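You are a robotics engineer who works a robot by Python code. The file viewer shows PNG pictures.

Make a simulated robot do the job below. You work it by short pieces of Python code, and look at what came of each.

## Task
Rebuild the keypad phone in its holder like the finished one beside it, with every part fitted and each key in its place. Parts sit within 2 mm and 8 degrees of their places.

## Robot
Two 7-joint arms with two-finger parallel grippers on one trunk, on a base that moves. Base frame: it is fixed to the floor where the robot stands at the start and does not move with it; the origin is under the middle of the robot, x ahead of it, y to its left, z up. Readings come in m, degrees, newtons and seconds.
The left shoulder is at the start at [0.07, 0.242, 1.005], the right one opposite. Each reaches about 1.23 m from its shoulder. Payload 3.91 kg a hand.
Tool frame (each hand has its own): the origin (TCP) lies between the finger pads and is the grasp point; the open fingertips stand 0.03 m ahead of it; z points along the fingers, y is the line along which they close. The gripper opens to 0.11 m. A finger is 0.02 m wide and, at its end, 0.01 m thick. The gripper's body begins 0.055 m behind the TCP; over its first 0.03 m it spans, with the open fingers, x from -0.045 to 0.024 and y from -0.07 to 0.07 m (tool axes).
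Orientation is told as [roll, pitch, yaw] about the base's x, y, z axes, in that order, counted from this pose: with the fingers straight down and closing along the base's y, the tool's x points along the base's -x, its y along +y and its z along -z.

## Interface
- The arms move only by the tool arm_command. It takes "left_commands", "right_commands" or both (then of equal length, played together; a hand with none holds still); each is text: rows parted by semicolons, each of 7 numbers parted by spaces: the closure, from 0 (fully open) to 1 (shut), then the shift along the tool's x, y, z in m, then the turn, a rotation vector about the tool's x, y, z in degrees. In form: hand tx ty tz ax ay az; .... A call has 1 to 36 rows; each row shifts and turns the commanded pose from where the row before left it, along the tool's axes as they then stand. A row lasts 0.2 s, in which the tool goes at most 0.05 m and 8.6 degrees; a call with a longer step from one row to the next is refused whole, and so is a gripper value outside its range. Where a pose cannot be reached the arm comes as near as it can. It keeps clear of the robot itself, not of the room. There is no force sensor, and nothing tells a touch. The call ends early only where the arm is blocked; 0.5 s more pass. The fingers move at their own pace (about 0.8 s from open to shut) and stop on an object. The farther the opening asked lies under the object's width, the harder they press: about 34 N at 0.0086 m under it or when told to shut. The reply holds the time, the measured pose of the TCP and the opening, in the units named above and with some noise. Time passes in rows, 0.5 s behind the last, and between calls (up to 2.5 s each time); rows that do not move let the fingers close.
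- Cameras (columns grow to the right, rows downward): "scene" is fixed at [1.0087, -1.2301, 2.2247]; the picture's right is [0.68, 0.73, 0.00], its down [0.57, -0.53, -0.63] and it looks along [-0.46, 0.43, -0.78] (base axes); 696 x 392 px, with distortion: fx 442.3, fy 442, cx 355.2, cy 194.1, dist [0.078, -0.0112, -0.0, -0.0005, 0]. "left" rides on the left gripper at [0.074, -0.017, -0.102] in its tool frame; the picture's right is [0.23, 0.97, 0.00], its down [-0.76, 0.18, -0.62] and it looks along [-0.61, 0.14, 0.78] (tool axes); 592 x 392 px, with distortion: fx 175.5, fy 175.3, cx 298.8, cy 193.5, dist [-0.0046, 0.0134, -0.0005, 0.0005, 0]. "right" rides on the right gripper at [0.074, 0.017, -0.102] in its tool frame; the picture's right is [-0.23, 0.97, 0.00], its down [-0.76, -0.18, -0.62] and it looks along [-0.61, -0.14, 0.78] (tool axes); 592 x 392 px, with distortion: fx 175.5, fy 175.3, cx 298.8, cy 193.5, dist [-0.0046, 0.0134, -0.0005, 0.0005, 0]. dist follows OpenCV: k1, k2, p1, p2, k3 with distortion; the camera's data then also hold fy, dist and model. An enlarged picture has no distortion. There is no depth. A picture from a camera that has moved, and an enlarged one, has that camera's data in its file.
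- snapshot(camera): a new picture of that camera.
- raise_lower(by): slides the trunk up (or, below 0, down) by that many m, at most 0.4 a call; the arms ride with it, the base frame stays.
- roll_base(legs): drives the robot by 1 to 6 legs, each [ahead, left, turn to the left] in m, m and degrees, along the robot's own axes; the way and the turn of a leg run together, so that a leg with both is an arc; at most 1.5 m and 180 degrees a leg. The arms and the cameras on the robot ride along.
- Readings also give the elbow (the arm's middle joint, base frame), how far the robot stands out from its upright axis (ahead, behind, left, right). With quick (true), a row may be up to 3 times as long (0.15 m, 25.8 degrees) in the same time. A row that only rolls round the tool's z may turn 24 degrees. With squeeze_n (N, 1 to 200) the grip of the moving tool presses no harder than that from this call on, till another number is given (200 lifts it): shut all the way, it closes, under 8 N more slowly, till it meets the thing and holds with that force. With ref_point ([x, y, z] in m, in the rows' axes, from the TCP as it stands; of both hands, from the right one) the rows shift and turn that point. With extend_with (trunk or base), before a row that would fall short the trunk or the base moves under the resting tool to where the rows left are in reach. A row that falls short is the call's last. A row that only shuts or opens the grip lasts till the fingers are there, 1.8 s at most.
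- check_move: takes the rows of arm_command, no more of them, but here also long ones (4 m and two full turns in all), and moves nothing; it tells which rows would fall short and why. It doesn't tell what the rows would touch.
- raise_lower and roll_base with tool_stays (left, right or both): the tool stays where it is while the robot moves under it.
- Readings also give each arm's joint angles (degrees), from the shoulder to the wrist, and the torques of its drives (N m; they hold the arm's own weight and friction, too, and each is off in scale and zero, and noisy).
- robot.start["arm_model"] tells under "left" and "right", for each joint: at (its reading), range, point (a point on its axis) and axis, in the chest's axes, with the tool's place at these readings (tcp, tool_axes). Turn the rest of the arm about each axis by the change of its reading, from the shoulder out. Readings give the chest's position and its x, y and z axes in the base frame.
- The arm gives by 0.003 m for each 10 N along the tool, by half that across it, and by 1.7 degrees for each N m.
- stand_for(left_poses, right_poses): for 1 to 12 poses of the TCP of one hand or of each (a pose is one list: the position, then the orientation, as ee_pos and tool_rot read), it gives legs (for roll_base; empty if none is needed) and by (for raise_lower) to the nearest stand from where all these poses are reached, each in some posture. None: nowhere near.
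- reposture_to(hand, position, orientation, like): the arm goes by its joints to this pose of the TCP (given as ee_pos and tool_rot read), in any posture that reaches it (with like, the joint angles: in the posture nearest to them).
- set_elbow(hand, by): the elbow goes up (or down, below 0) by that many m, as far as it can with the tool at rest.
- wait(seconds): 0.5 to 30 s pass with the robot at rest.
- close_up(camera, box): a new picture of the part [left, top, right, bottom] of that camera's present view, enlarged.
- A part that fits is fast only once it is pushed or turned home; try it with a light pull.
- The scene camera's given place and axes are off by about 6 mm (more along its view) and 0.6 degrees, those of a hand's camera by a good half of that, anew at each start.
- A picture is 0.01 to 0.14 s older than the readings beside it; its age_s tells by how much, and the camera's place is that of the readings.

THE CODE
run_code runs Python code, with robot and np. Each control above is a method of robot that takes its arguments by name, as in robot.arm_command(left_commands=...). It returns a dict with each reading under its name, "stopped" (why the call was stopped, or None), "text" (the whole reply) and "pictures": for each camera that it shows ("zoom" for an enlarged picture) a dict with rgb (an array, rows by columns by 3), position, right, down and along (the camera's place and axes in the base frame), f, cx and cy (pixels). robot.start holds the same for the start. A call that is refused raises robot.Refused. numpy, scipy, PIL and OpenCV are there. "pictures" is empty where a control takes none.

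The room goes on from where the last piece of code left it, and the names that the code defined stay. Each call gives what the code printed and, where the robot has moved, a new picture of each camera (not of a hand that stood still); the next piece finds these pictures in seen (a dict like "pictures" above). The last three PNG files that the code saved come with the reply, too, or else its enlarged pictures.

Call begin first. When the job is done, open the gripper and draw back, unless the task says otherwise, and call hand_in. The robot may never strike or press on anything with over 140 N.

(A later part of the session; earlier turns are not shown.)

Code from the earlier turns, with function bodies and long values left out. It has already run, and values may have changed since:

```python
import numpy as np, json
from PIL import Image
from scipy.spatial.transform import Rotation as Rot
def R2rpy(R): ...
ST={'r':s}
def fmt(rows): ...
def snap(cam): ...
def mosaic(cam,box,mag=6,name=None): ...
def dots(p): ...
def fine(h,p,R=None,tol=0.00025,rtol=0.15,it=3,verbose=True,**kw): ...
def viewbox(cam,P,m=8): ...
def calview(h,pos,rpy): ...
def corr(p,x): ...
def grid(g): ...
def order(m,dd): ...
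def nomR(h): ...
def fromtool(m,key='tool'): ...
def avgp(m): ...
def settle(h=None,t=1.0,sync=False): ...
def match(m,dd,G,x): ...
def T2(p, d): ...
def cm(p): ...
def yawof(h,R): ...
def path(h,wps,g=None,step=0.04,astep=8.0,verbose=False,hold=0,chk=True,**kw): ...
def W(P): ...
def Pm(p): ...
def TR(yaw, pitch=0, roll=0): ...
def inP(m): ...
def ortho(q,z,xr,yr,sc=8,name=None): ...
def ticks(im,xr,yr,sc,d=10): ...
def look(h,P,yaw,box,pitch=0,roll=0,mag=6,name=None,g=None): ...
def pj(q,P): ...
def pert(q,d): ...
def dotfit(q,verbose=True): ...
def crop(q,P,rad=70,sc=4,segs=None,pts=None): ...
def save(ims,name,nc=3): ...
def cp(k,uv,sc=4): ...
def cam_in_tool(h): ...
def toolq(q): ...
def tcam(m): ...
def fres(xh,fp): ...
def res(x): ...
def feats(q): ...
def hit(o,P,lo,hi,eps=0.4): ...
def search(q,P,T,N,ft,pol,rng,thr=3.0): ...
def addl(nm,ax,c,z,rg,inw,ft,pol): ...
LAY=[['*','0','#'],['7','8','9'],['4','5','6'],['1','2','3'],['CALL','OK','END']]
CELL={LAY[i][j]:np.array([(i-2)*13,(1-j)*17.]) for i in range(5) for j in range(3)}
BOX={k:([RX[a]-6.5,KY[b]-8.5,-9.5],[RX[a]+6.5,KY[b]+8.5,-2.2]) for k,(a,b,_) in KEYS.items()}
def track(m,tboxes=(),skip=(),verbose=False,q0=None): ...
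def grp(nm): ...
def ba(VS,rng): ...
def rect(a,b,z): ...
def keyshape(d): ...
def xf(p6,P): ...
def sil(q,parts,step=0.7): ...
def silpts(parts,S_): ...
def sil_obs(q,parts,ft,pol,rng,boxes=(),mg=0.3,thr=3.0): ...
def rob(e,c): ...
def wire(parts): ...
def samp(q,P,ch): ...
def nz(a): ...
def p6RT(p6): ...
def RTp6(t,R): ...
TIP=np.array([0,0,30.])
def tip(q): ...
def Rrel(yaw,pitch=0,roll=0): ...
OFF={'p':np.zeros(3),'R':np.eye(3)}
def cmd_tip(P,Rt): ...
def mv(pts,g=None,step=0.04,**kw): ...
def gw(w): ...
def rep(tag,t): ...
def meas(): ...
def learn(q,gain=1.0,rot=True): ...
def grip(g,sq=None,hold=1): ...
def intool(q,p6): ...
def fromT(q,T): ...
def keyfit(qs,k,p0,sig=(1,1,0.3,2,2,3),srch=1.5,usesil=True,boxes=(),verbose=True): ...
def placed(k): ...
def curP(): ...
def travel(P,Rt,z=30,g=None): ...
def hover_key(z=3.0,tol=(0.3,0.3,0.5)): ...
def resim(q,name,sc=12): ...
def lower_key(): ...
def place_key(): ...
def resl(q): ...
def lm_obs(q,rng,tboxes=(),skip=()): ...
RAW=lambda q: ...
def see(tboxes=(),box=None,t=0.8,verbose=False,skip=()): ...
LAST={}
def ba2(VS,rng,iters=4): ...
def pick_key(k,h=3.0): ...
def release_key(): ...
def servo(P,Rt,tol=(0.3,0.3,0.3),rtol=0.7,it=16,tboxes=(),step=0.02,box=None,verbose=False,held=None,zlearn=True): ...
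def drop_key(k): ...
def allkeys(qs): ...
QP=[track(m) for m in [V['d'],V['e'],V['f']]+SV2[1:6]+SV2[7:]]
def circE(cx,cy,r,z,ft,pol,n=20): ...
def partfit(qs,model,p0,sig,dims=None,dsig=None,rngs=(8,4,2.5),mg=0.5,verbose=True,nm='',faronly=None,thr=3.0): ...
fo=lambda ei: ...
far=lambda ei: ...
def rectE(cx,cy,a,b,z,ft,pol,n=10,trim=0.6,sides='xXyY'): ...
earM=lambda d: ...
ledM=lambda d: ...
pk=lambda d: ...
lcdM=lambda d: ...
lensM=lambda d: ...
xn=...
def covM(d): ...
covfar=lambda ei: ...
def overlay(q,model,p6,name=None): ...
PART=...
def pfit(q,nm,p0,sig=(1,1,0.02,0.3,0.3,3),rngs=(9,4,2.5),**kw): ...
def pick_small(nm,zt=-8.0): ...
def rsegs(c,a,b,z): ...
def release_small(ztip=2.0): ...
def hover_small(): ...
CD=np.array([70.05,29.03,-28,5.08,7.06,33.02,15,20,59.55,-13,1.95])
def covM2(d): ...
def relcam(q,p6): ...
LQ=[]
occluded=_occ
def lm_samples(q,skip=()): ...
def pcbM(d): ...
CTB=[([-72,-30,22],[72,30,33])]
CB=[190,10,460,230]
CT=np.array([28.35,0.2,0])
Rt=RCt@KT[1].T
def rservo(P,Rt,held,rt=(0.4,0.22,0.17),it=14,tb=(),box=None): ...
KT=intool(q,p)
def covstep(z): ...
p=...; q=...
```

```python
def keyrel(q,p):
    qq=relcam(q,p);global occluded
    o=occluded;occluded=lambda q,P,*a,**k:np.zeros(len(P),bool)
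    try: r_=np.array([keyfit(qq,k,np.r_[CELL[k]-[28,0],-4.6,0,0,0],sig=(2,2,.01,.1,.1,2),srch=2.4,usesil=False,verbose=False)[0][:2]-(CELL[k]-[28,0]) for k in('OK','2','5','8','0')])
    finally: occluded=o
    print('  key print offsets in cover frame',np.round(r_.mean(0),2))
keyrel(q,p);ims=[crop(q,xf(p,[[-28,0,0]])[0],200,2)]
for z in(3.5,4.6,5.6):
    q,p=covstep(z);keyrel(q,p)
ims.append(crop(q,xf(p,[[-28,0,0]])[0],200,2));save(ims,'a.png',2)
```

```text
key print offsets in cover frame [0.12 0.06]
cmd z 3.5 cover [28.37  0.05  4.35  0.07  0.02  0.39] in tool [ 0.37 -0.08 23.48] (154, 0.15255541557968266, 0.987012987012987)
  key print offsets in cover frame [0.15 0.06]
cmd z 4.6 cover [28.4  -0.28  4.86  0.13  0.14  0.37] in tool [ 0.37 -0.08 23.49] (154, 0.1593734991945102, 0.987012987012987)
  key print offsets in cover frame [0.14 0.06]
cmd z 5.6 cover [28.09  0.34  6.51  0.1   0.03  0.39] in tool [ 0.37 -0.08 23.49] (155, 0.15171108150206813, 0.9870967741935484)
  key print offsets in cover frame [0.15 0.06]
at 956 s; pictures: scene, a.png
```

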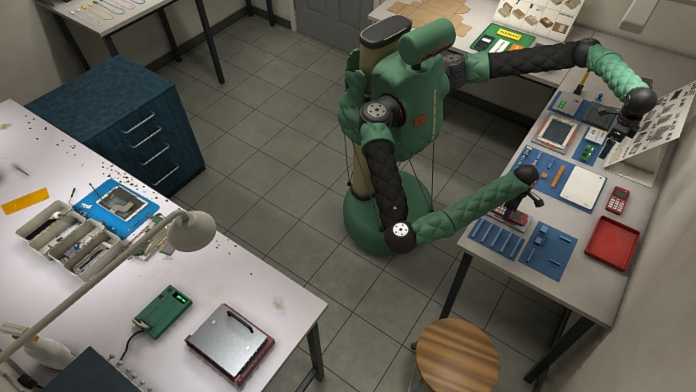

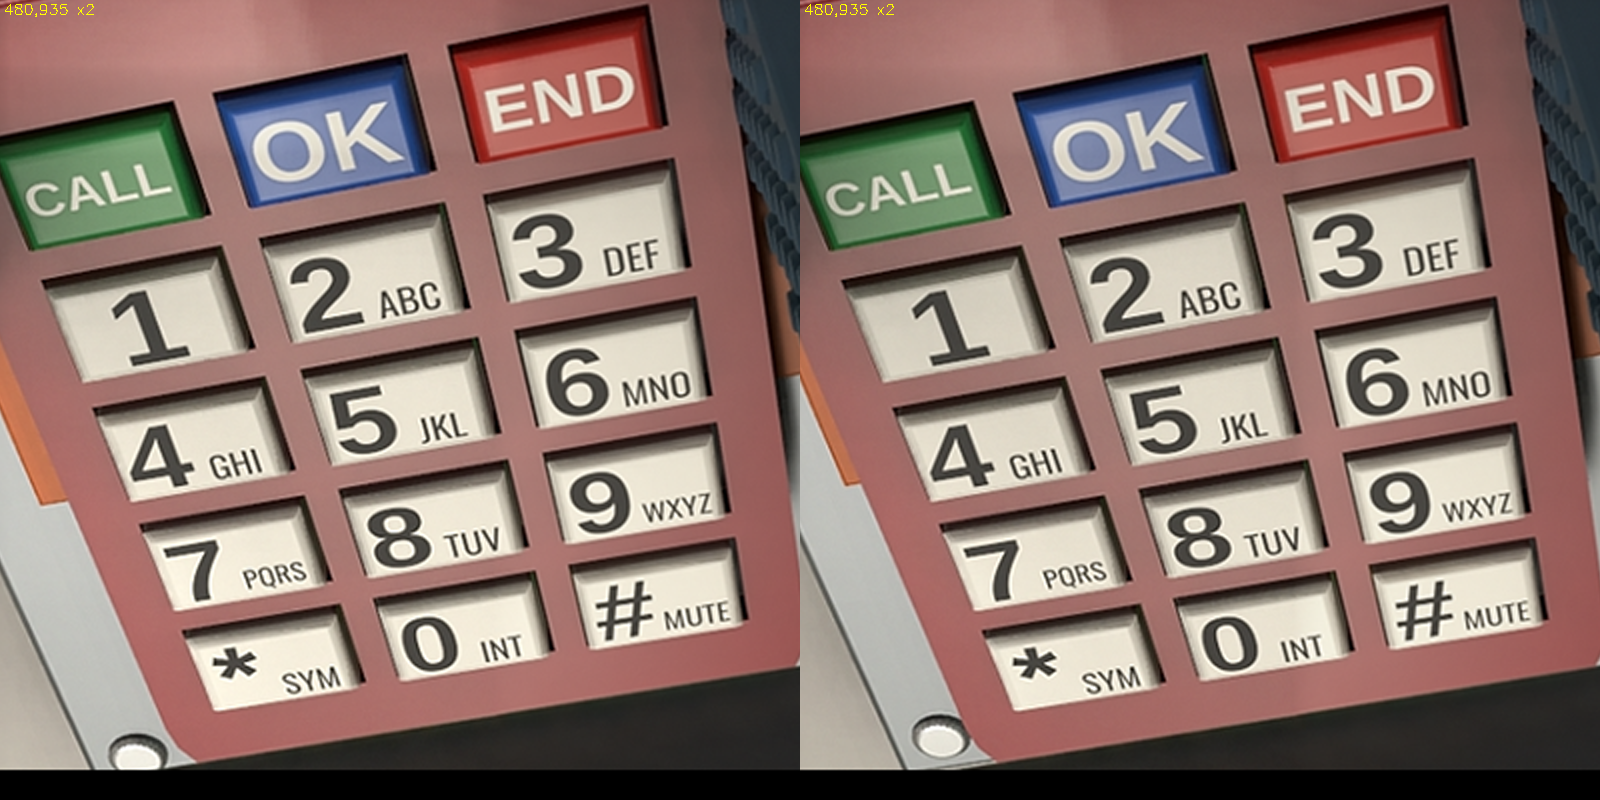

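```python
for z in(4.3,3.2):
    q,p=covstep(z)
print(p)
assert p[2]<4.6
grip(gw(68));p_,_=curP()
mv([(p_+[0,0,8],Rt,0.003),(p_+[0,0,45],Rt,0.012)],g=gw(68))
BOX['pcov']=([-42,-29.2,-4],[98.5,29.4,4.6])
q1=see(box=[190,10,450,215],verbose=True);learn(q1)
mv([([45,-25,45],Rrel(-90))],g=0.0);q2=see(box=[170,20,430,205],verbose=True)
mv([([75,0,45],Rrel(0))]);q3=see(box=[150,10,400,205],verbose=True)
CMOD2=rectE(0,0,CD[0],CD[1],0,'RG',1,(40,14),12)+rectE(CD[5],0,CD[6],CD[7],0,'RG',-1,12,1.5)+circE(CD[8],CD[9],CD[10],0,'G',1)
cov2far=lambda ei:1 if ei<4 else(-1 if ei<8 else 0)
pc=partfit([q1,q2,q3],CMOD2,[28.3,0.1,4.3,0,0,0.3],[1]*6,faronly=cov2far,nm='cover')
xr=(-55,110);yr=(-45,45)
Image.fromarray(np.hstack([ticks(ortho(q,4.3,xr,yr,6),xr,yr,6) for q in (q1,q2,q3)])).save('a.png')
pl_=partfit(QP,lensM(xn[6:]),xn[:6],[1]*6,nm='lens(old)',faronly=lambda ei:1 if ei<4 else -1)
```

```text
cmd z 4.3 cover [28.37 -0.02  5.25  0.1   0.06  0.38] in tool [ 0.37 -0.08 23.49] (156, 0.15561226547372198, 0.9871794871794872)
cmd z 3.2 cover [28.37  0.12  4.34  0.05  0.02  0.37] in tool [ 0.37 -0.08 23.49] (155, 0.15563107317200028, 0.9870967741935484)
[28.3721  0.1157  4.3351  0.0511  0.0179  0.3679]
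track n=615 med=0.13 inl=1.00 [ 0.03 -0.34  0.4   0.05  0.01 -0.09]
track n=456 med=0.16 inl=1.00 [ 0.48  0.81  0.2  -0.17  0.16  0.01]
track n=630 med=0.15 inl=0.99 [-1.39 -0.63  0.11 -0.12 -0.1  -0.01]
 cover [28.41  0.11  4.48  0.04 -0.06  0.33] [] n=292 med=0.17 inl=0.98
 lens(old) [174.13 -42.28  -7.56   0.08   0.04   0.  ] [] n=773 med=0.18 inl=0.99
at 970 s; pictures: scene, right, a.png
```

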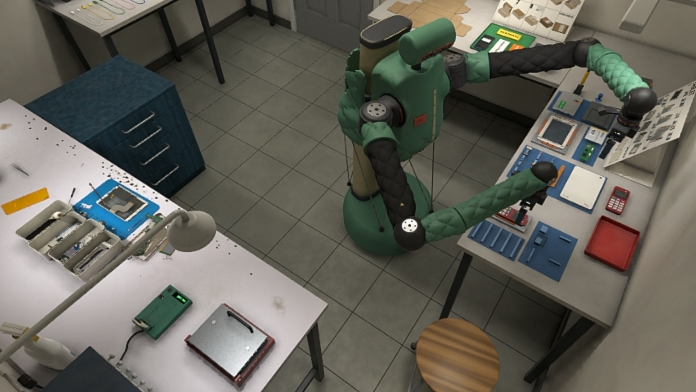

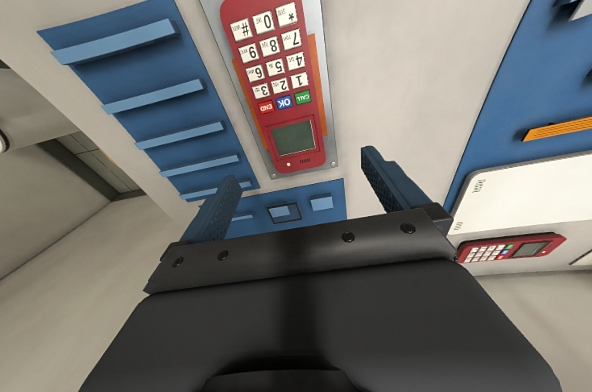

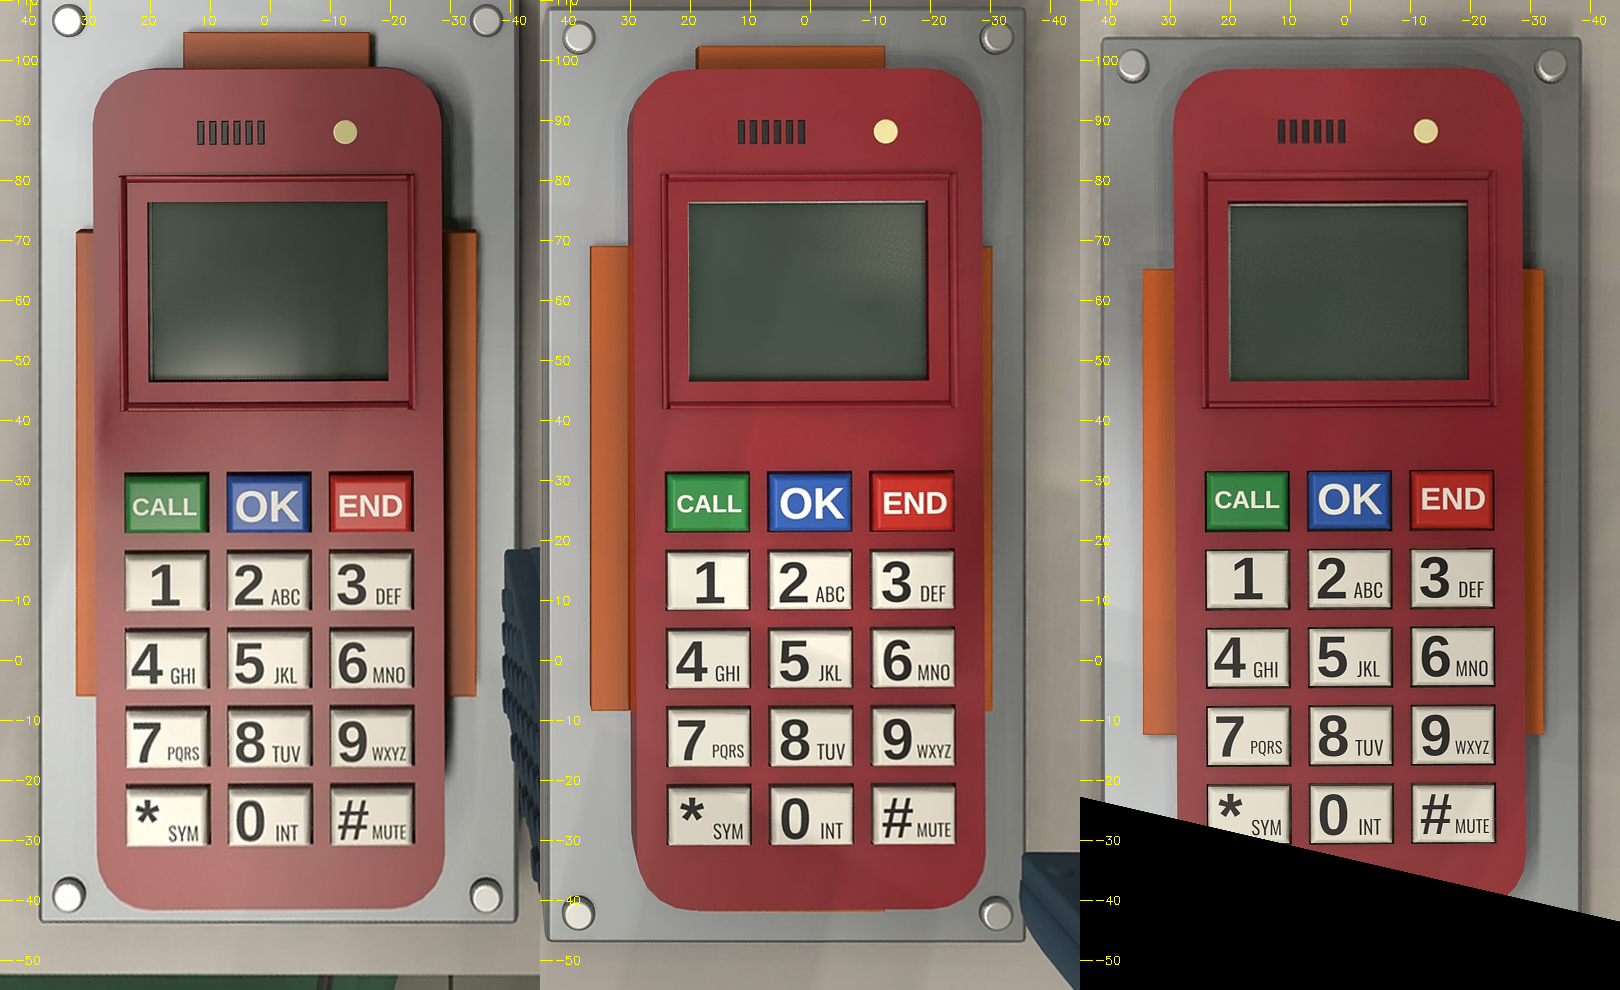

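```python
PART['lens']=dict(M=lensM(xn[6:]),p=xn[:6].copy(),fo=lambda ei:1 if ei<4 else -1)
nm='lens';K=PART[nm]['p'];Rt=Rrel(0);c=np.r_[K[:2],0]
NB=[([-19,-24,26],[19,24,32])];PB4=[170,10,410,215]
travel(c+[0,0,8],Rt,g=gw(53))
q=servo(c+[0,0,2],Rt,tol=(0.8,0.6,1),rtol=0.45,box=PB4);p=pfit(q,nm,K);assert np.abs(p[:2]-K[:2]).max()<0.6
q=servo(c+[0,0,-8.9],Rt,tol=(0.6,0.3,0.25),box=PB4,step=0.004)
z0=tip(q)[0];grip(1.0,5);q=see(NB,box=PB4);w=ST['r']['right_width']
p=pfit(q,nm,K,sig=(1,1,0.3,1,1,3));KT=intool(q,p);print(' gripped w',w,'tip',np.round(z0,2),np.round(tip(q)[0],2),'in tool',KT[0])
save([crop(q,K[:3],240,2)],'a.png',1)
```

```text
servo 0 err [-0.21  0.04  0.17] [-0.29 -0.16 -0.13] fit n=436 med=0.21 inl=0.99 d [-0.1  0.7  0.8]
 lens [174.04 -42.24  -7.56   0.13   0.11   0.04] [] n=80 med=0.10 inl=1.00
 servo 5 err [-0.35 -0.11 -0.07] [-0.35 -0.08 -0.12] fit n=396 med=0.23 inl=0.97 d [-0.4  0.5  0.5]
 lens [174.11 -42.18  -7.69  -0.23   0.1   -0.11] [] n=77 med=0.11 inl=1.00
 gripped w 0.0457 tip [173.78 -42.38  -8.97] [174.05 -42.03  -8.55] in tool [-0.063  -0.1575 29.1404]
at 984 s; pictures: scene, right, a.png
```

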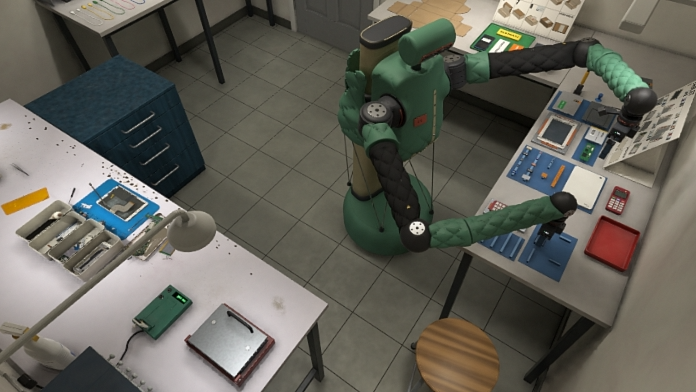

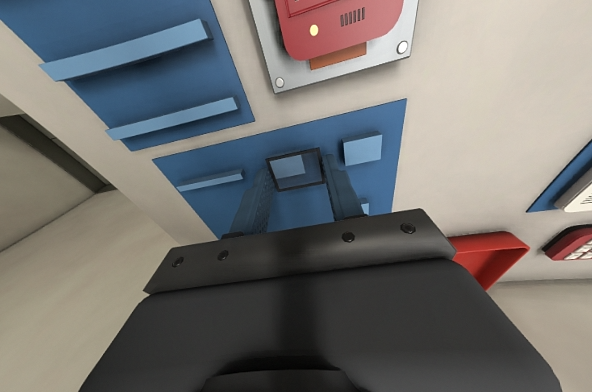

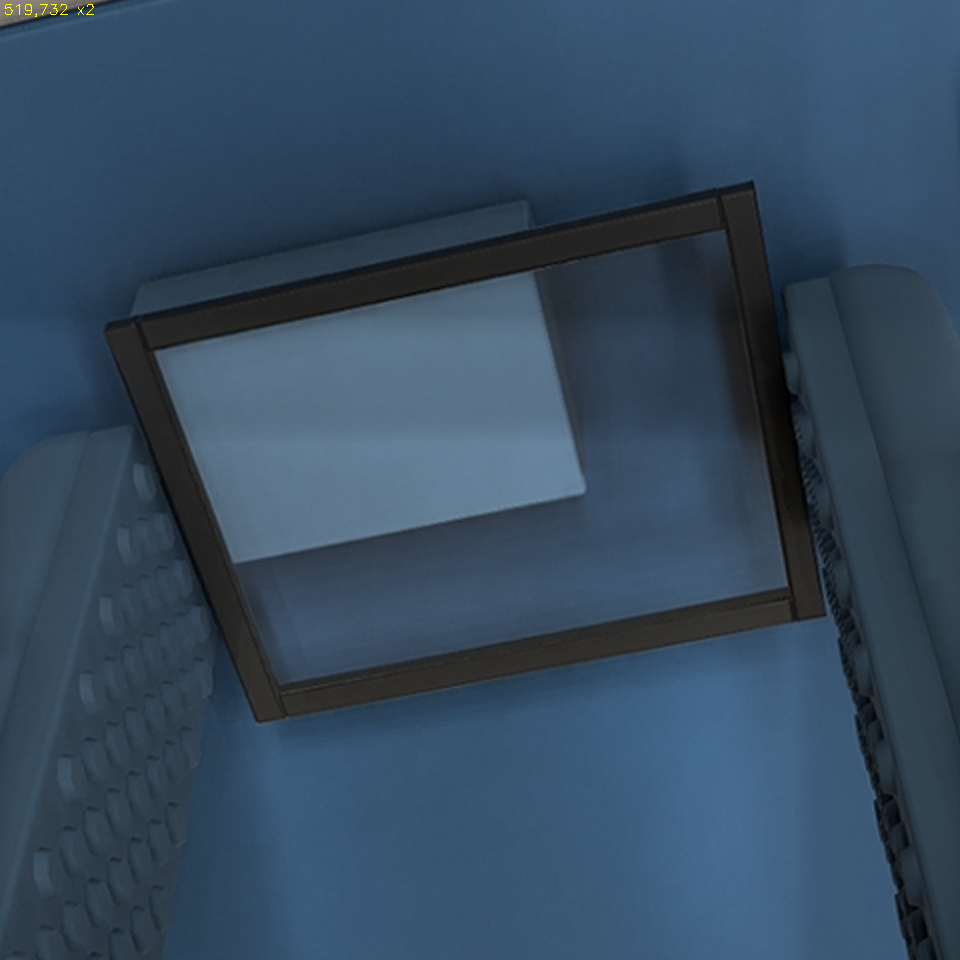

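```python
del BOX['lens']
mv([(c+[0,0,-5.5],Rt,0.0015)]);q=see(NB,box=PB4);p=pfit(q,nm,fromT(q,KT),sig=(1,1,0.3,1,1,3));K2=intool(q,p);print(K2[0],ST['r']['right_width'])
assert np.abs(K2[0]-KT[0]).max()<0.4
mv([(c+[0,0,18],Rt,0.005)]);q=see(NB,box=PB4);p=pfit(q,nm,fromT(q,KT),sig=(1,1,0.3,1,1,3));K2=intool(q,p);print(K2[0],ST['r']['right_width'])
assert np.abs(K2[0]-KT[0]).max()<0.4
KT=K2
NT=np.array([61.42,0.3,0]);Rl=Rot.from_euler('z',0.33,degrees=True).as_matrix()@Rot.from_rotvec([0,0,Rot.from_matrix(KT[1].T@Rrel(0).T).as_rotvec()[2]]).as_matrix()@Rrel(0);print(R2rpy(Rl))
PB3=[140,10,380,205]
mv([(NT+[0,0,18],Rl,0.01)])
q=rservo(NT+[0,0,14],Rl,KT[0],rt=(0.45,0.45,0.3),tb=NB,box=PB3)
q=servo(NT+[0,0,9.0],Rl,tol=(0.3,0.3,0.5),rtol=5,held=KT[0],tboxes=NB,box=PB3,step=0.002)
pc2=partfit(q,CMOD2[:4]+CMOD2[8:],pc,[1,1,.02,.02,.02,1],faronly=lambda ei:1 if ei<4 else 0,nm='cover')
lensR=rectE(0,0,18.07,23.07,0,'R',-1,20)+rectE(0,0,15.51,20.55,0,'L',0,20)
p=partfit(q,lensR,fromT(q,KT),[1,1,.02,.3,.3,1],faronly=lambda ei:1 if ei<4 else -1,nm='lens',rngs=(3,2),mg=0.2);print(tip(q)[0])
save([crop(q,p[:3],240,2,[(a,b) for a,b in zip(xf(p,rect(18.07,23.07,0)),np.roll(xf(p,rect(18.07,23.07,0)),1,0))])],'a.png',1)
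```

```text
lens [174.11 -42.35  -5.27  -0.08   0.02  -0.15] [] n=65 med=0.08 inl=1.00
[-0.1239 -0.1569 29.268 ] 0.0456
 lens [174.56 -42.15  18.74  -0.07  -0.04  -0.12] [] n=68 med=0.10 inl=1.00
[-0.1789 -0.1712 29.337 ] 0.0456
[0.     0.     0.3271]
 rservo 0 [ 0.04 -0.31  0.21] [0.06 0.03 0.05] n=423 med=0.18 inl=0.99
 servo 4 err [ 0.16  0.21 -0.1 ] [0.05 0.07 0.05] fit n=393 med=0.17 inl=1.00 d [-0.5  0.1  0.9]
 cover [28.39  0.06  4.48  0.04 -0.06  0.37] [] n=75 med=0.15 inl=1.00
 lens [61.51  0.49  8.91  0.23  0.08  0.35] [] n=67 med=0.15 inl=0.91
[61.3995  0.6778  8.241 ]
at 998 s; pictures: scene, right, a.png
```

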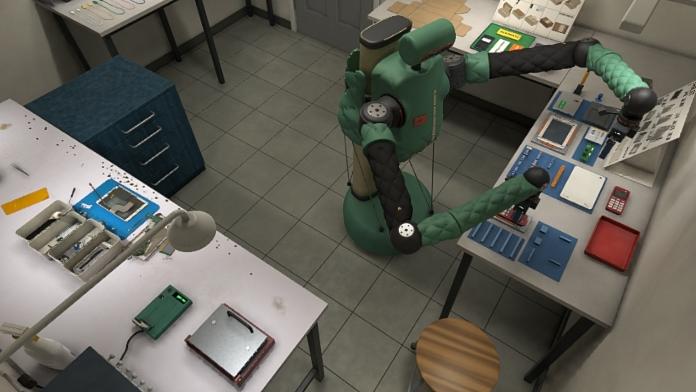

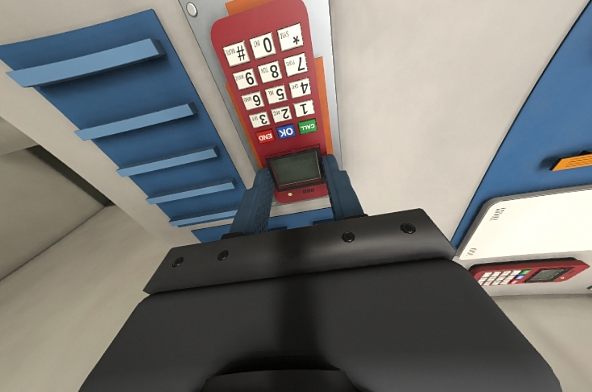

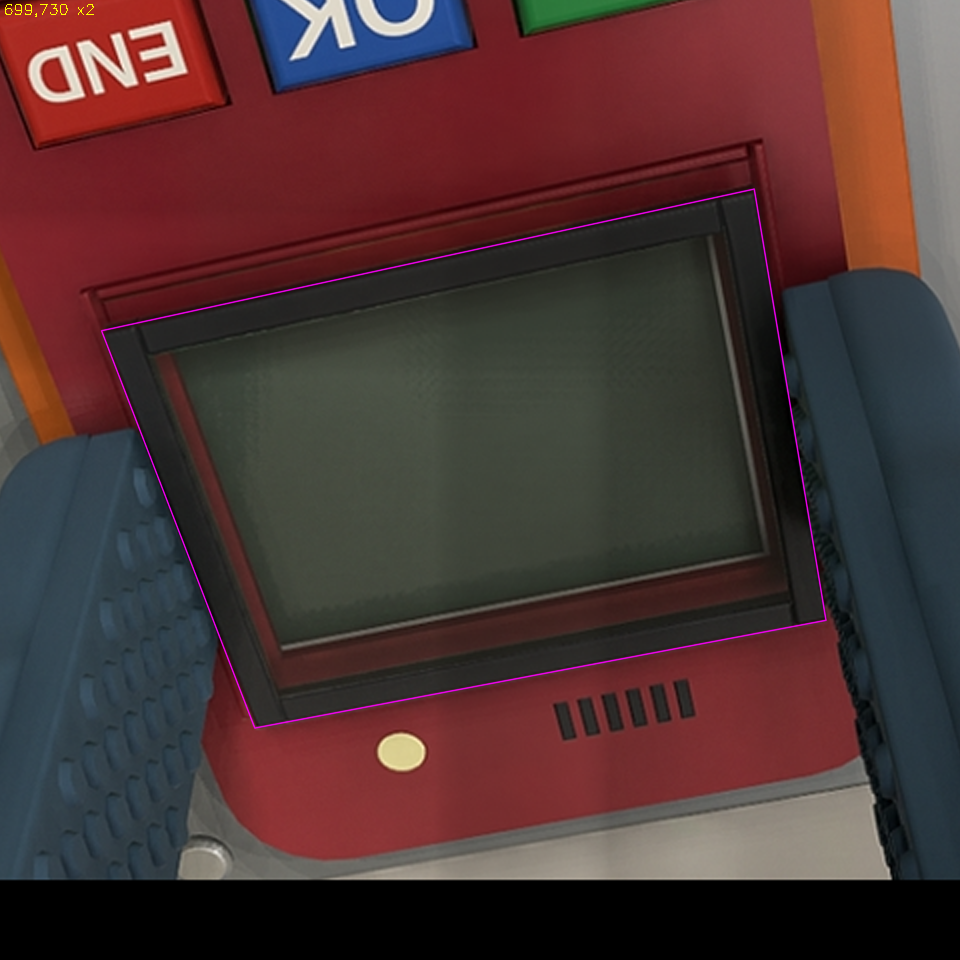

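```python
KT=intool(q,p)
for i in range(8):
    mv([(NT+[0,0,6.6]+Rl@(TIP-KT[0]),Rl)],step=0.001);q=see(NB,PB3,t=0.7)
    p=partfit(q,lensR,fromT(q,KT),[1,1,.02,.3,.3,1],faronly=lambda ei:1 if ei<4 else -1,nm='lens',rngs=(3,2),mg=0.2);e=p[:3]-NT-[0,0,6.6];print(i,e,tip(q)[0])
    if np.abs(e[:2]).max()<0.33 and e[2]<0.7: break
    OFF['p'][:2]-=0.7*e[:2]
    if i<3: OFF['p'][2]-=0.6*e[2]
save([crop(q,p[:3],240,2)],'a.png',1)
```

```text
lens [61.24 -0.22  7.11  0.23  0.04  0.4 ] [] n=64 med=0.11 inl=0.98
0 [-0.1756 -0.5192  0.5145] [61.1289 -0.0707  6.4485]
 lens [60.99  0.45  7.06  0.2  -0.19  0.43] [] n=64 med=0.14 inl=0.94
1 [-0.4295  0.1523  0.4613] [60.8374  0.6004  6.3947]
 lens [61.05  0.45  6.98  0.18 -0.13  0.4 ] [] n=63 med=0.12 inl=0.94
2 [-0.3681  0.1489  0.3799] [60.907   0.5926  6.3133]
 lens [62.02  0.82  6.95  0.15  0.05  0.37] [] n=64 med=0.13 inl=0.92
3 [0.595  0.5188 0.3453] [61.8967  1.0172  6.2786]
 lens [61.64  0.45  6.97  0.23 -0.03  0.4 ] [] n=64 med=0.09 inl=0.94
4 [0.2172 0.1489 0.3685] [61.5205  0.6041  6.3025]
at 1005 s; pictures: scene, a.png
```

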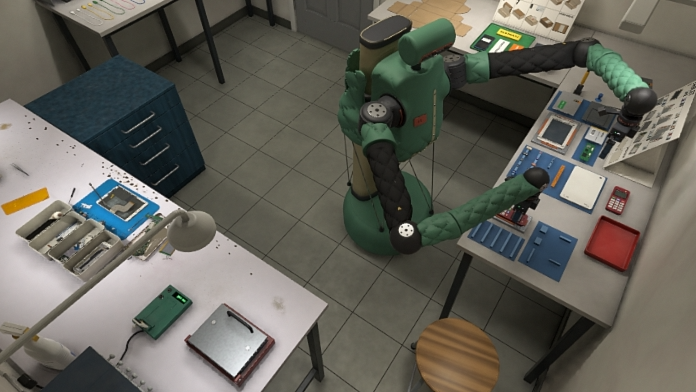

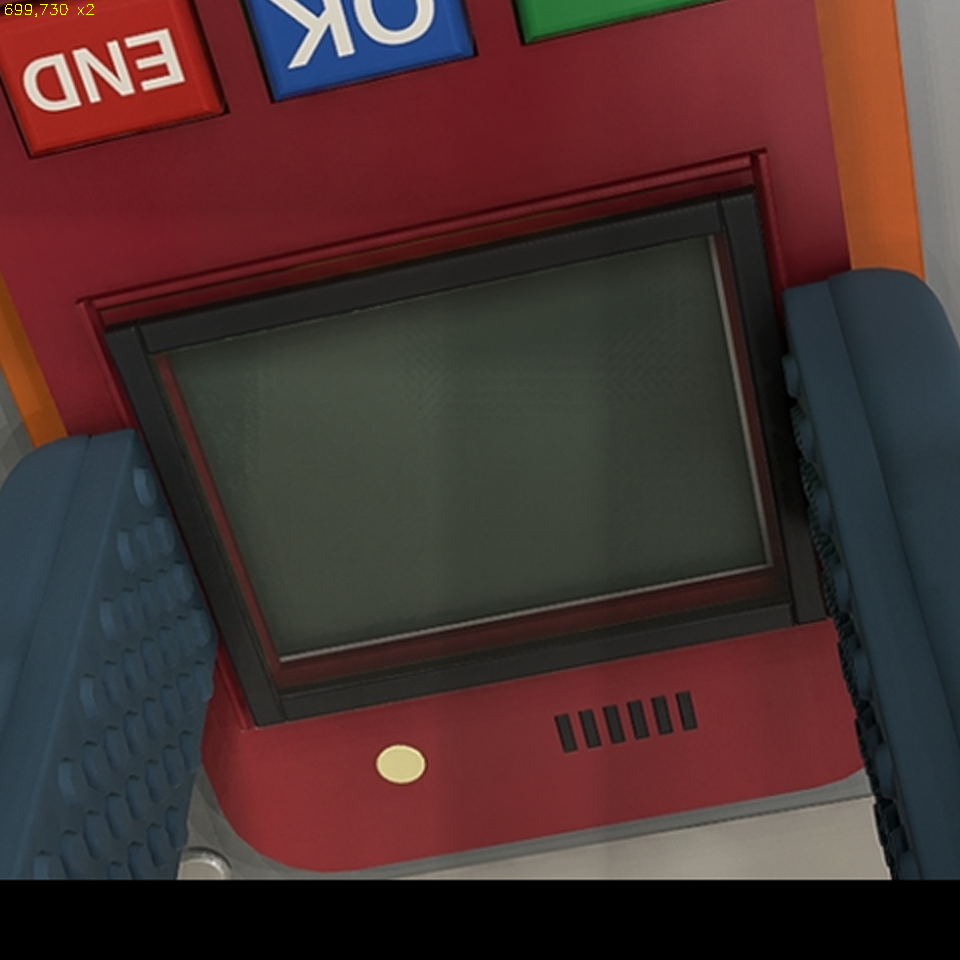

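```python
pc2=partfit(q,CMOD2[:4]+CMOD2[8:],pc,[1,1,.02,.02,.02,1],faronly=lambda ei:1 if ei<4 else 0,nm='cover')
d_=p[:2]-xf(pc2,[[33,0,0]])[0][:2];print('lens - seat',d_)
assert np.abs(d_).max()<0.6
grip(gw(52));p_,_=curP()
mv([(p_+[0,0,6],Rl,0.003),(p_+[0,0,30],Rl,0.01)]);q1=see(box=PB3,verbose=True);learn(q1,1,False)
mv([([55,-25,40],Rrel(-90))],g=0.0);q2=see(box=[170,20,430,205],verbose=True)
mv([([40,0,40],Rrel(-180))]);q3=see(box=[190,10,450,215],verbose=True)
def check_lens(qs):
    pc=partfit(qs,CMOD2[:4]+CMOD2[8:],[28.3,0.1,4.4,0,0,0.3],[1]*6,faronly=lambda ei:1 if ei<4 else 0,nm='cover')
    pl=partfit(qs,lensR,np.r_[xf(pc,[[33,0,1.6]])[0],0,0,0.3],[1,1,1,2,2,2],faronly=lambda ei:1 if ei<4 else -1,nm='lens',rngs=(5,3,2))
    print('lens in cover frame',p6RT(pc)[1].T@(pl[:3]-pc[:3]),pl[3:]-pc[3:]);return pc,pl
pc,pl_=check_lens([q1,q2,q3])
xr=(30,102);yr=(-32,32)
save([ticks(ortho(q,pc[2]+1.5,xr,yr,8),xr,yr,8,5) for q in (q1,q2,q3)],'a.png',3)
```

```text
cover [28.33  0.06  4.48  0.05 -0.05  0.38] [] n=73 med=0.22 inl=1.00
lens - seat [0.3046 0.1727]
track n=585 med=0.16 inl=0.99 [-0.38  0.86  0.41 -0.11 -0.08 -0.11]
track n=444 med=0.14 inl=1.00 [ 0.17 -0.01  0.15 -0.14  0.16 -0.13]
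track n=617 med=0.17 inl=1.00 [ 0.04 -0.36  0.19  0.13  0.04 -0.02]
 cover [28.11  0.37  4.45  0.01 -0.12  0.12] [] n=248 med=0.15 inl=1.00
 lens [60.83  0.95  6.95  0.29 -0.26  0.12] [] n=203 med=0.38 inl=0.67
lens in cover frame [32.7279  0.5155  2.4354] [ 0.2766 -0.1386 -0.0007]
at 1016 s; pictures: scene, right, a.png
```

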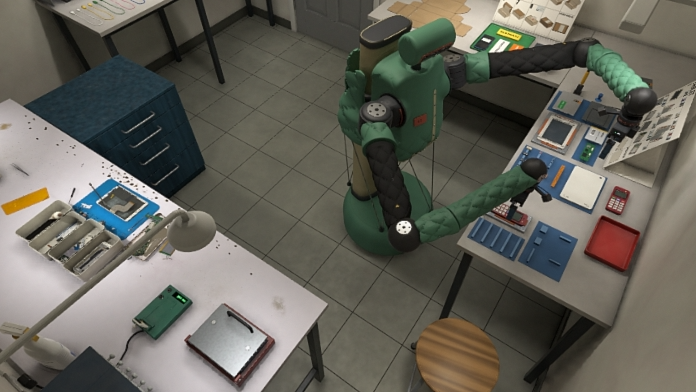

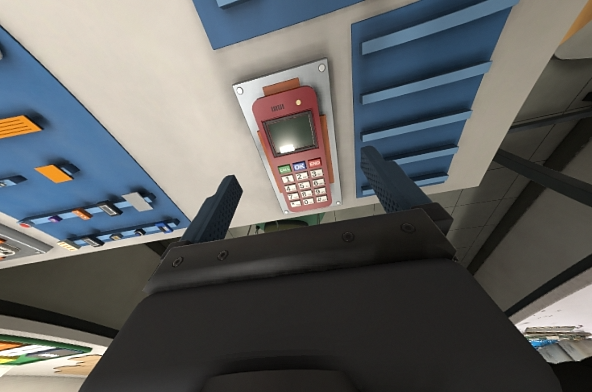

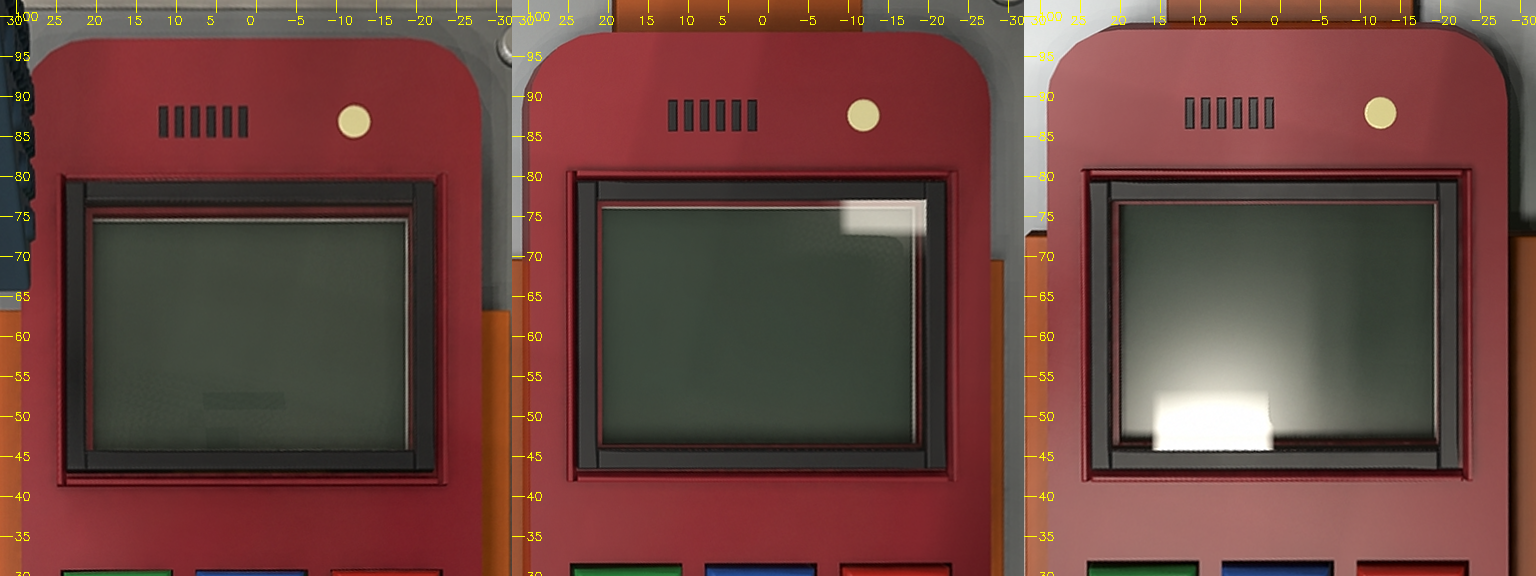

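```python
def lens_seams(qs,pc):
    # the frame's four seam lines and its inner edge, by photo consistency at the corners
    out=[]
    for sx in(-1,1):
        for sy in(-1,1):
            c=xf(pc,[[33+sx*16.8,sy*21.2,0]])[0];best=[]
            for z in np.arange(0.5,3.2,0.1):
                os_=[ortho(q,pc[2]+z,(c[0]-1.0,c[0]+1.0),(c[1]-1.5,c[1]+1.5),20)[...,1].astype(float).mean(0) for q in qs];os_=[nz(o) for o in os_]
                m=np.mean(os_,0);best.append((round(m.std(),2),round(z,1),round(c[1]+1.5-(np.argmin(m)+.5)/20-xf(pc,[[33+sx*16.8,sy*20.55,0]])[0][1],2)))
            out.append(max(best))
    print('corner (score, height, Y offset):',[tuple(float(v) for v in o) for o in out])
lens_seams([q1,q2,q3],pc)
save([crop(q,xf(pc,[[33+sx*17,sy*22,1.5]])[0],45,4) for q in(q1,q2,q3) for sx,sy in((-1,1),(-1,-1),(1,1),(1,-1))],'b.png',4)
Rp=Rrel(-180);LC=xf(pc,[[33,0,1.5]])[0]
mv([(LC+[0,0,25],Rp)],g=gw(12))
q=servo(LC+[0,0,4],Rp,tol=(0.8,0.8,0.5),box=CB,step=0.006)
t0=np.array(ST['r']['right_joint torques'])
for dz in(1,-1,-3,-5):
    mv([(LC+[0,0,dz],Rp)],step=0.001);q=see(box=CB);print(dz,tip(q)[0],np.array(ST['r']['right_joint torques'])-t0)
save([crop(q,LC,260,2)],'a.png',1)
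```

```text
corner (score, height, Y offset): [(0.95, 1.2, 0.28), (0.99, 1.3, 0.27), (0.88, 1.5, -2.12), (0.99, 1.4, 0.32)]
 servo 1 err [ 0.53  0.61 -0.07] [ 0.02  0.16 -0.01] fit n=529 med=0.20 inl=1.00 d [0.6 0.1 0.2]
1 [61.108   1.5174  6.8436] [ 0.64 -1.33 -0.52  0.75 -0.14 -0.12 -0.06]
-1 [61.2469  1.5117  6.7308] [-1.31 -1.56 -0.53 -1.46 -0.3  -0.25 -0.19]
-3 [61.3667  1.5257  6.5487] [-5.3  -0.63 -5.75 -1.59 -0.42 -0.21 -0.06]
-5 [61.4187  1.5581  6.5362] [-9.6  -3.7  -6.81  0.77  0.09 -0.74 -0.11]
at 1031 s; pictures: scene, right, b.png, a.png
```

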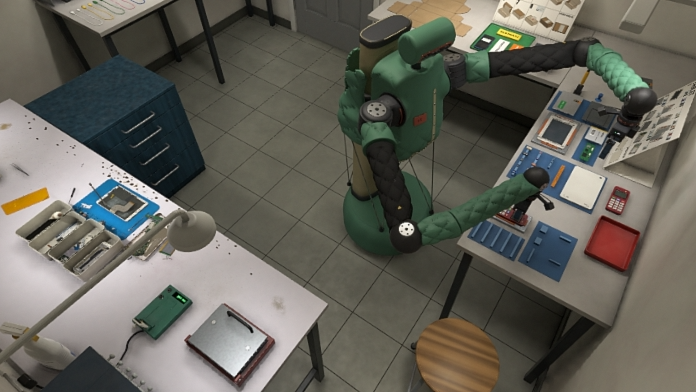

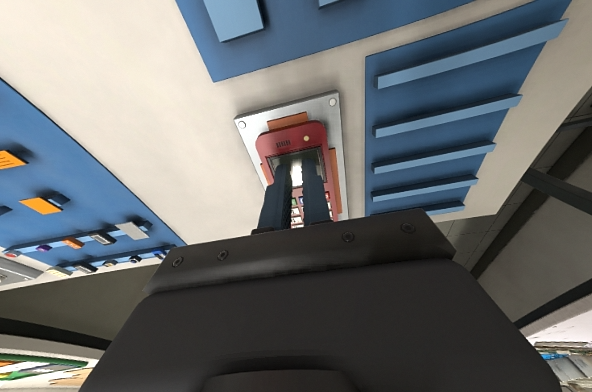

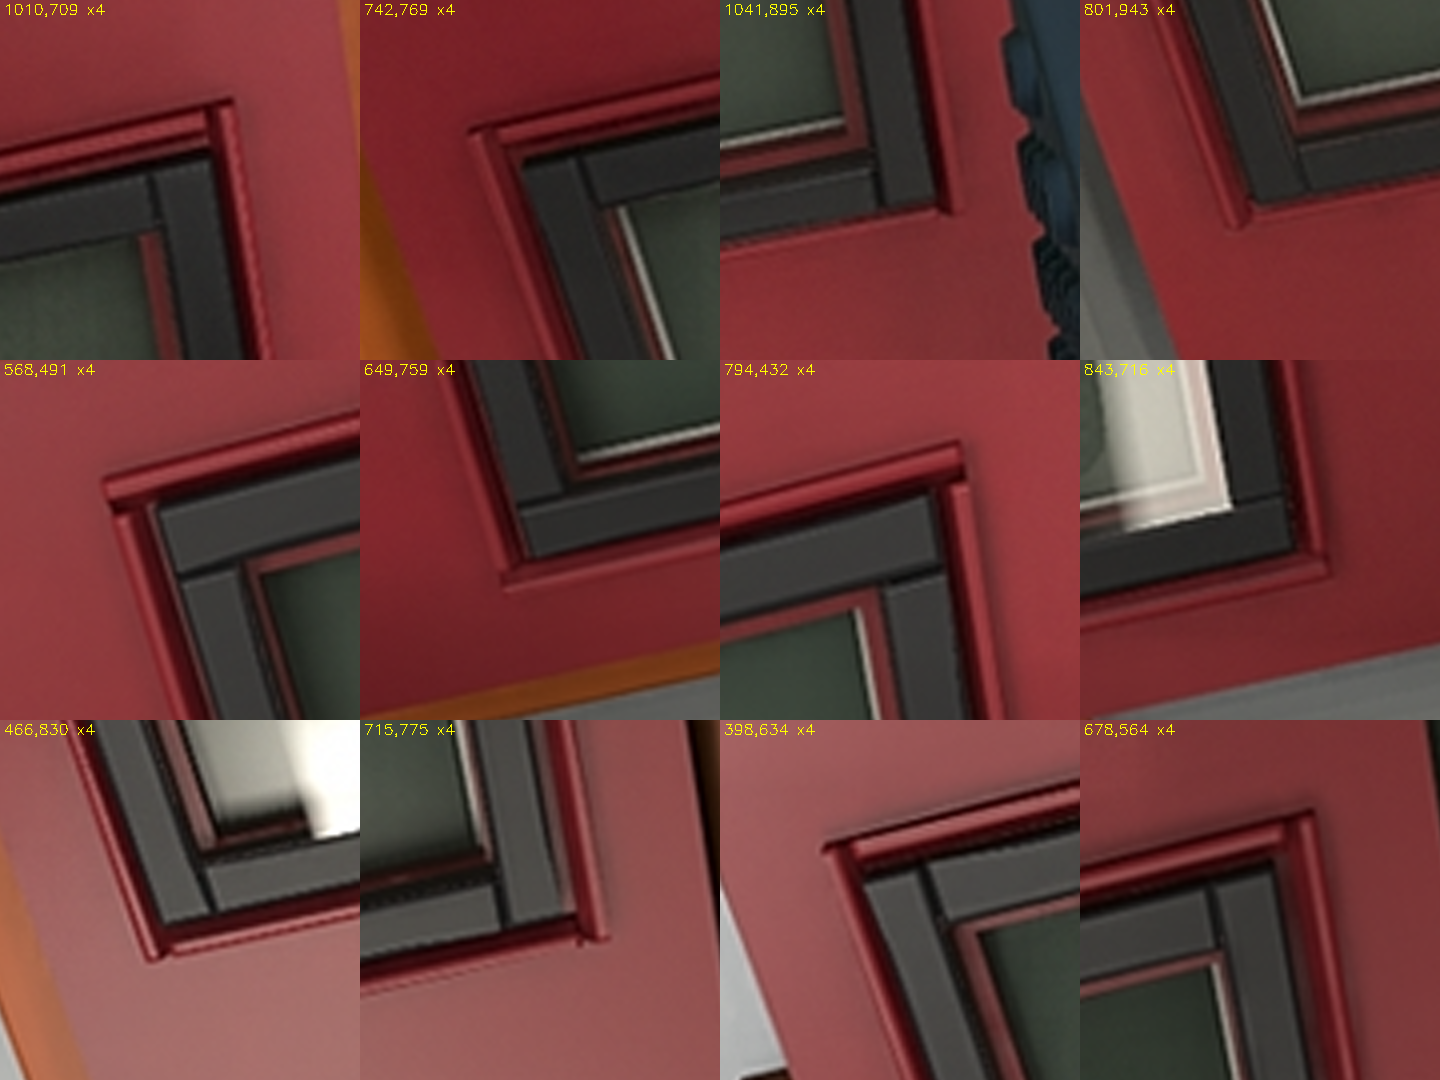

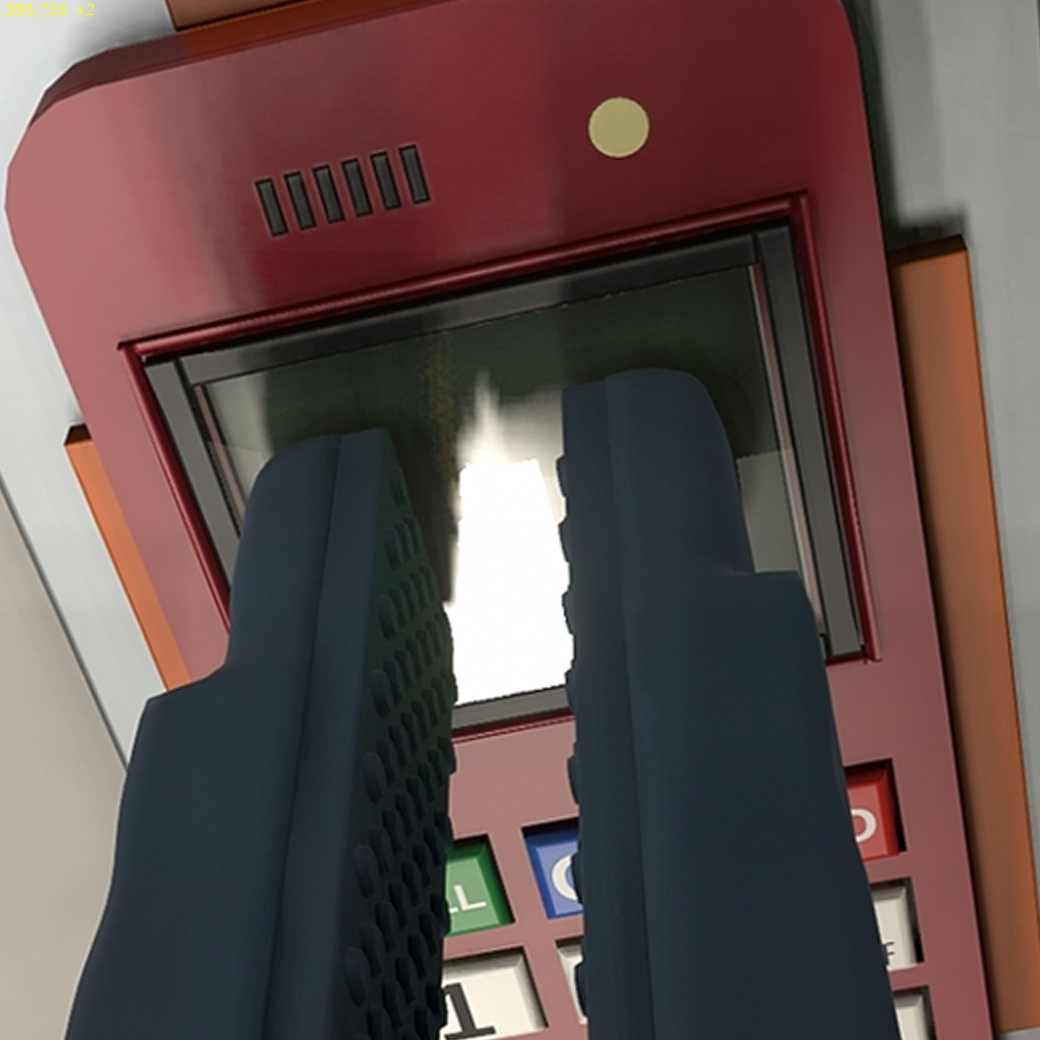

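```python
mv([(LC+[0,0,6],Rp,0.002),(LC+[0,0,30],Rp,0.01)])
mv([([40,0,40],Rrel(-180))],g=0.0);q3=see(box=[190,10,450,215],verbose=True)
mv([([45,-25,45],Rrel(-90))]);q2=see(box=[170,20,430,205],verbose=True)
mv([([55,0,45],Rrel(0))]);q1=see(box=[140,0,400,205],verbose=True)
pc,pl_=check_lens([q1,q2,q3]);lens_seams([q1,q2,q3],pc)
qs=[relcam(q,pc) for q in(q1,q2,q3)]
o=occluded;occluded=lambda q,P,*a,**k:np.zeros(len(P),bool)
for row in LAY[::-1]:
    for k in row:
        C=np.r_[CELL[k]-[28,0],-4.7];p,c=keyfit(qs[1:],k,np.r_[C,0,0,0],sig=(1,1,1,3,3,3),usesil=False,verbose=False);print(k.ljust(5),'xy',np.round(p[:2]-C[:2],2),'top',round(p[2]+6.4,2),np.round(p[3:],1),c)
occluded=o
xr=(-76,76);yr=(-38,38)
Image.fromarray(np.hstack([ticks(ortho(q,1.3,xr,yr,6),xr,yr,6) for q in (qs[1],qs[2],LQ[1])])).save('a.png')
```

```text
track n=611 med=0.18 inl=1.00 [ 0.31  0.09  0.38  0.1   0.05 -0.01]
track n=454 med=0.13 inl=1.00 [ 1.04  0.38  0.47 -0.12  0.2  -0.08]
track n=700 med=0.13 inl=0.97 [ 0.14 -0.15  0.13 -0.08 -0.06 -0.11]
 cover [28.45  0.39  4.55  0.13 -0.02  0.1 ] [] n=257 med=0.17 inl=0.98
 lens [60.91  1.03  7.52 -1.87 -0.17  0.21] [] n=198 med=0.60 inl=0.63
lens in cover frame [32.4581  0.5971  2.9602] [-2.0066 -0.1475  0.1108]
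corner (score, height, Y offset): [(0.97, 1.2, 0.03), (0.98, 1.3, 0.02), (0.93, 1.2, 0.08), (0.99, 1.3, 0.07)]
CALL  xy [ 0.13 -0.2 ] top 1.57 [-0.  -1.8  1. ] 0.986
OK    xy [0.19 0.32] top 1.57 [-0.4 -0.8 -0.1] 0.994
END   xy [0.04 0.34] top 1.6 [-0.1 -0.4  0. ] 0.996
1     xy [ 0.28 -0.13] top 1.54 [-0.   0.   0.1] 0.996
2     xy [0.1  0.24] top 1.59 [-0.3 -0.1  0.1] 0.986
3     xy [0.13 0.45] top 1.61 [-0.3  0.  -0. ] 0.996
4     xy [-0.2  -0.14] top 1.55 [ 0.1 -0.  -0.2] 0.993
5     xy [0.23 0.21] top 1.59 [-0.1  0.   0.2] 0.988
6     xy [0.18 0.31] top 1.64 [-0.2 -0.1 -0.1] 0.989
7     xy [-0.31  0.13] top 1.56 [-0.4 -0.4 -0.1] 0.981
8     xy [0.16 0.12] top 1.61 [-0.5 -0.1  0.4] 0.987
9     xy [0.23 0.26] top 1.66 [-0.3  0.1 -0. ] 0.992
*     xy [-0.09  0.01] top 1.58 [-0.1  0.1  0.1] 0.983
0     xy [-0.04  0.37] top 1.61 [-0.4 -0.2  0.3] 0.987
#     xy [0.29 0.27] top 1.54 [-0.1  0.2 -0.2] 0.984
at 1043 s; pictures: scene, right, a.png
```

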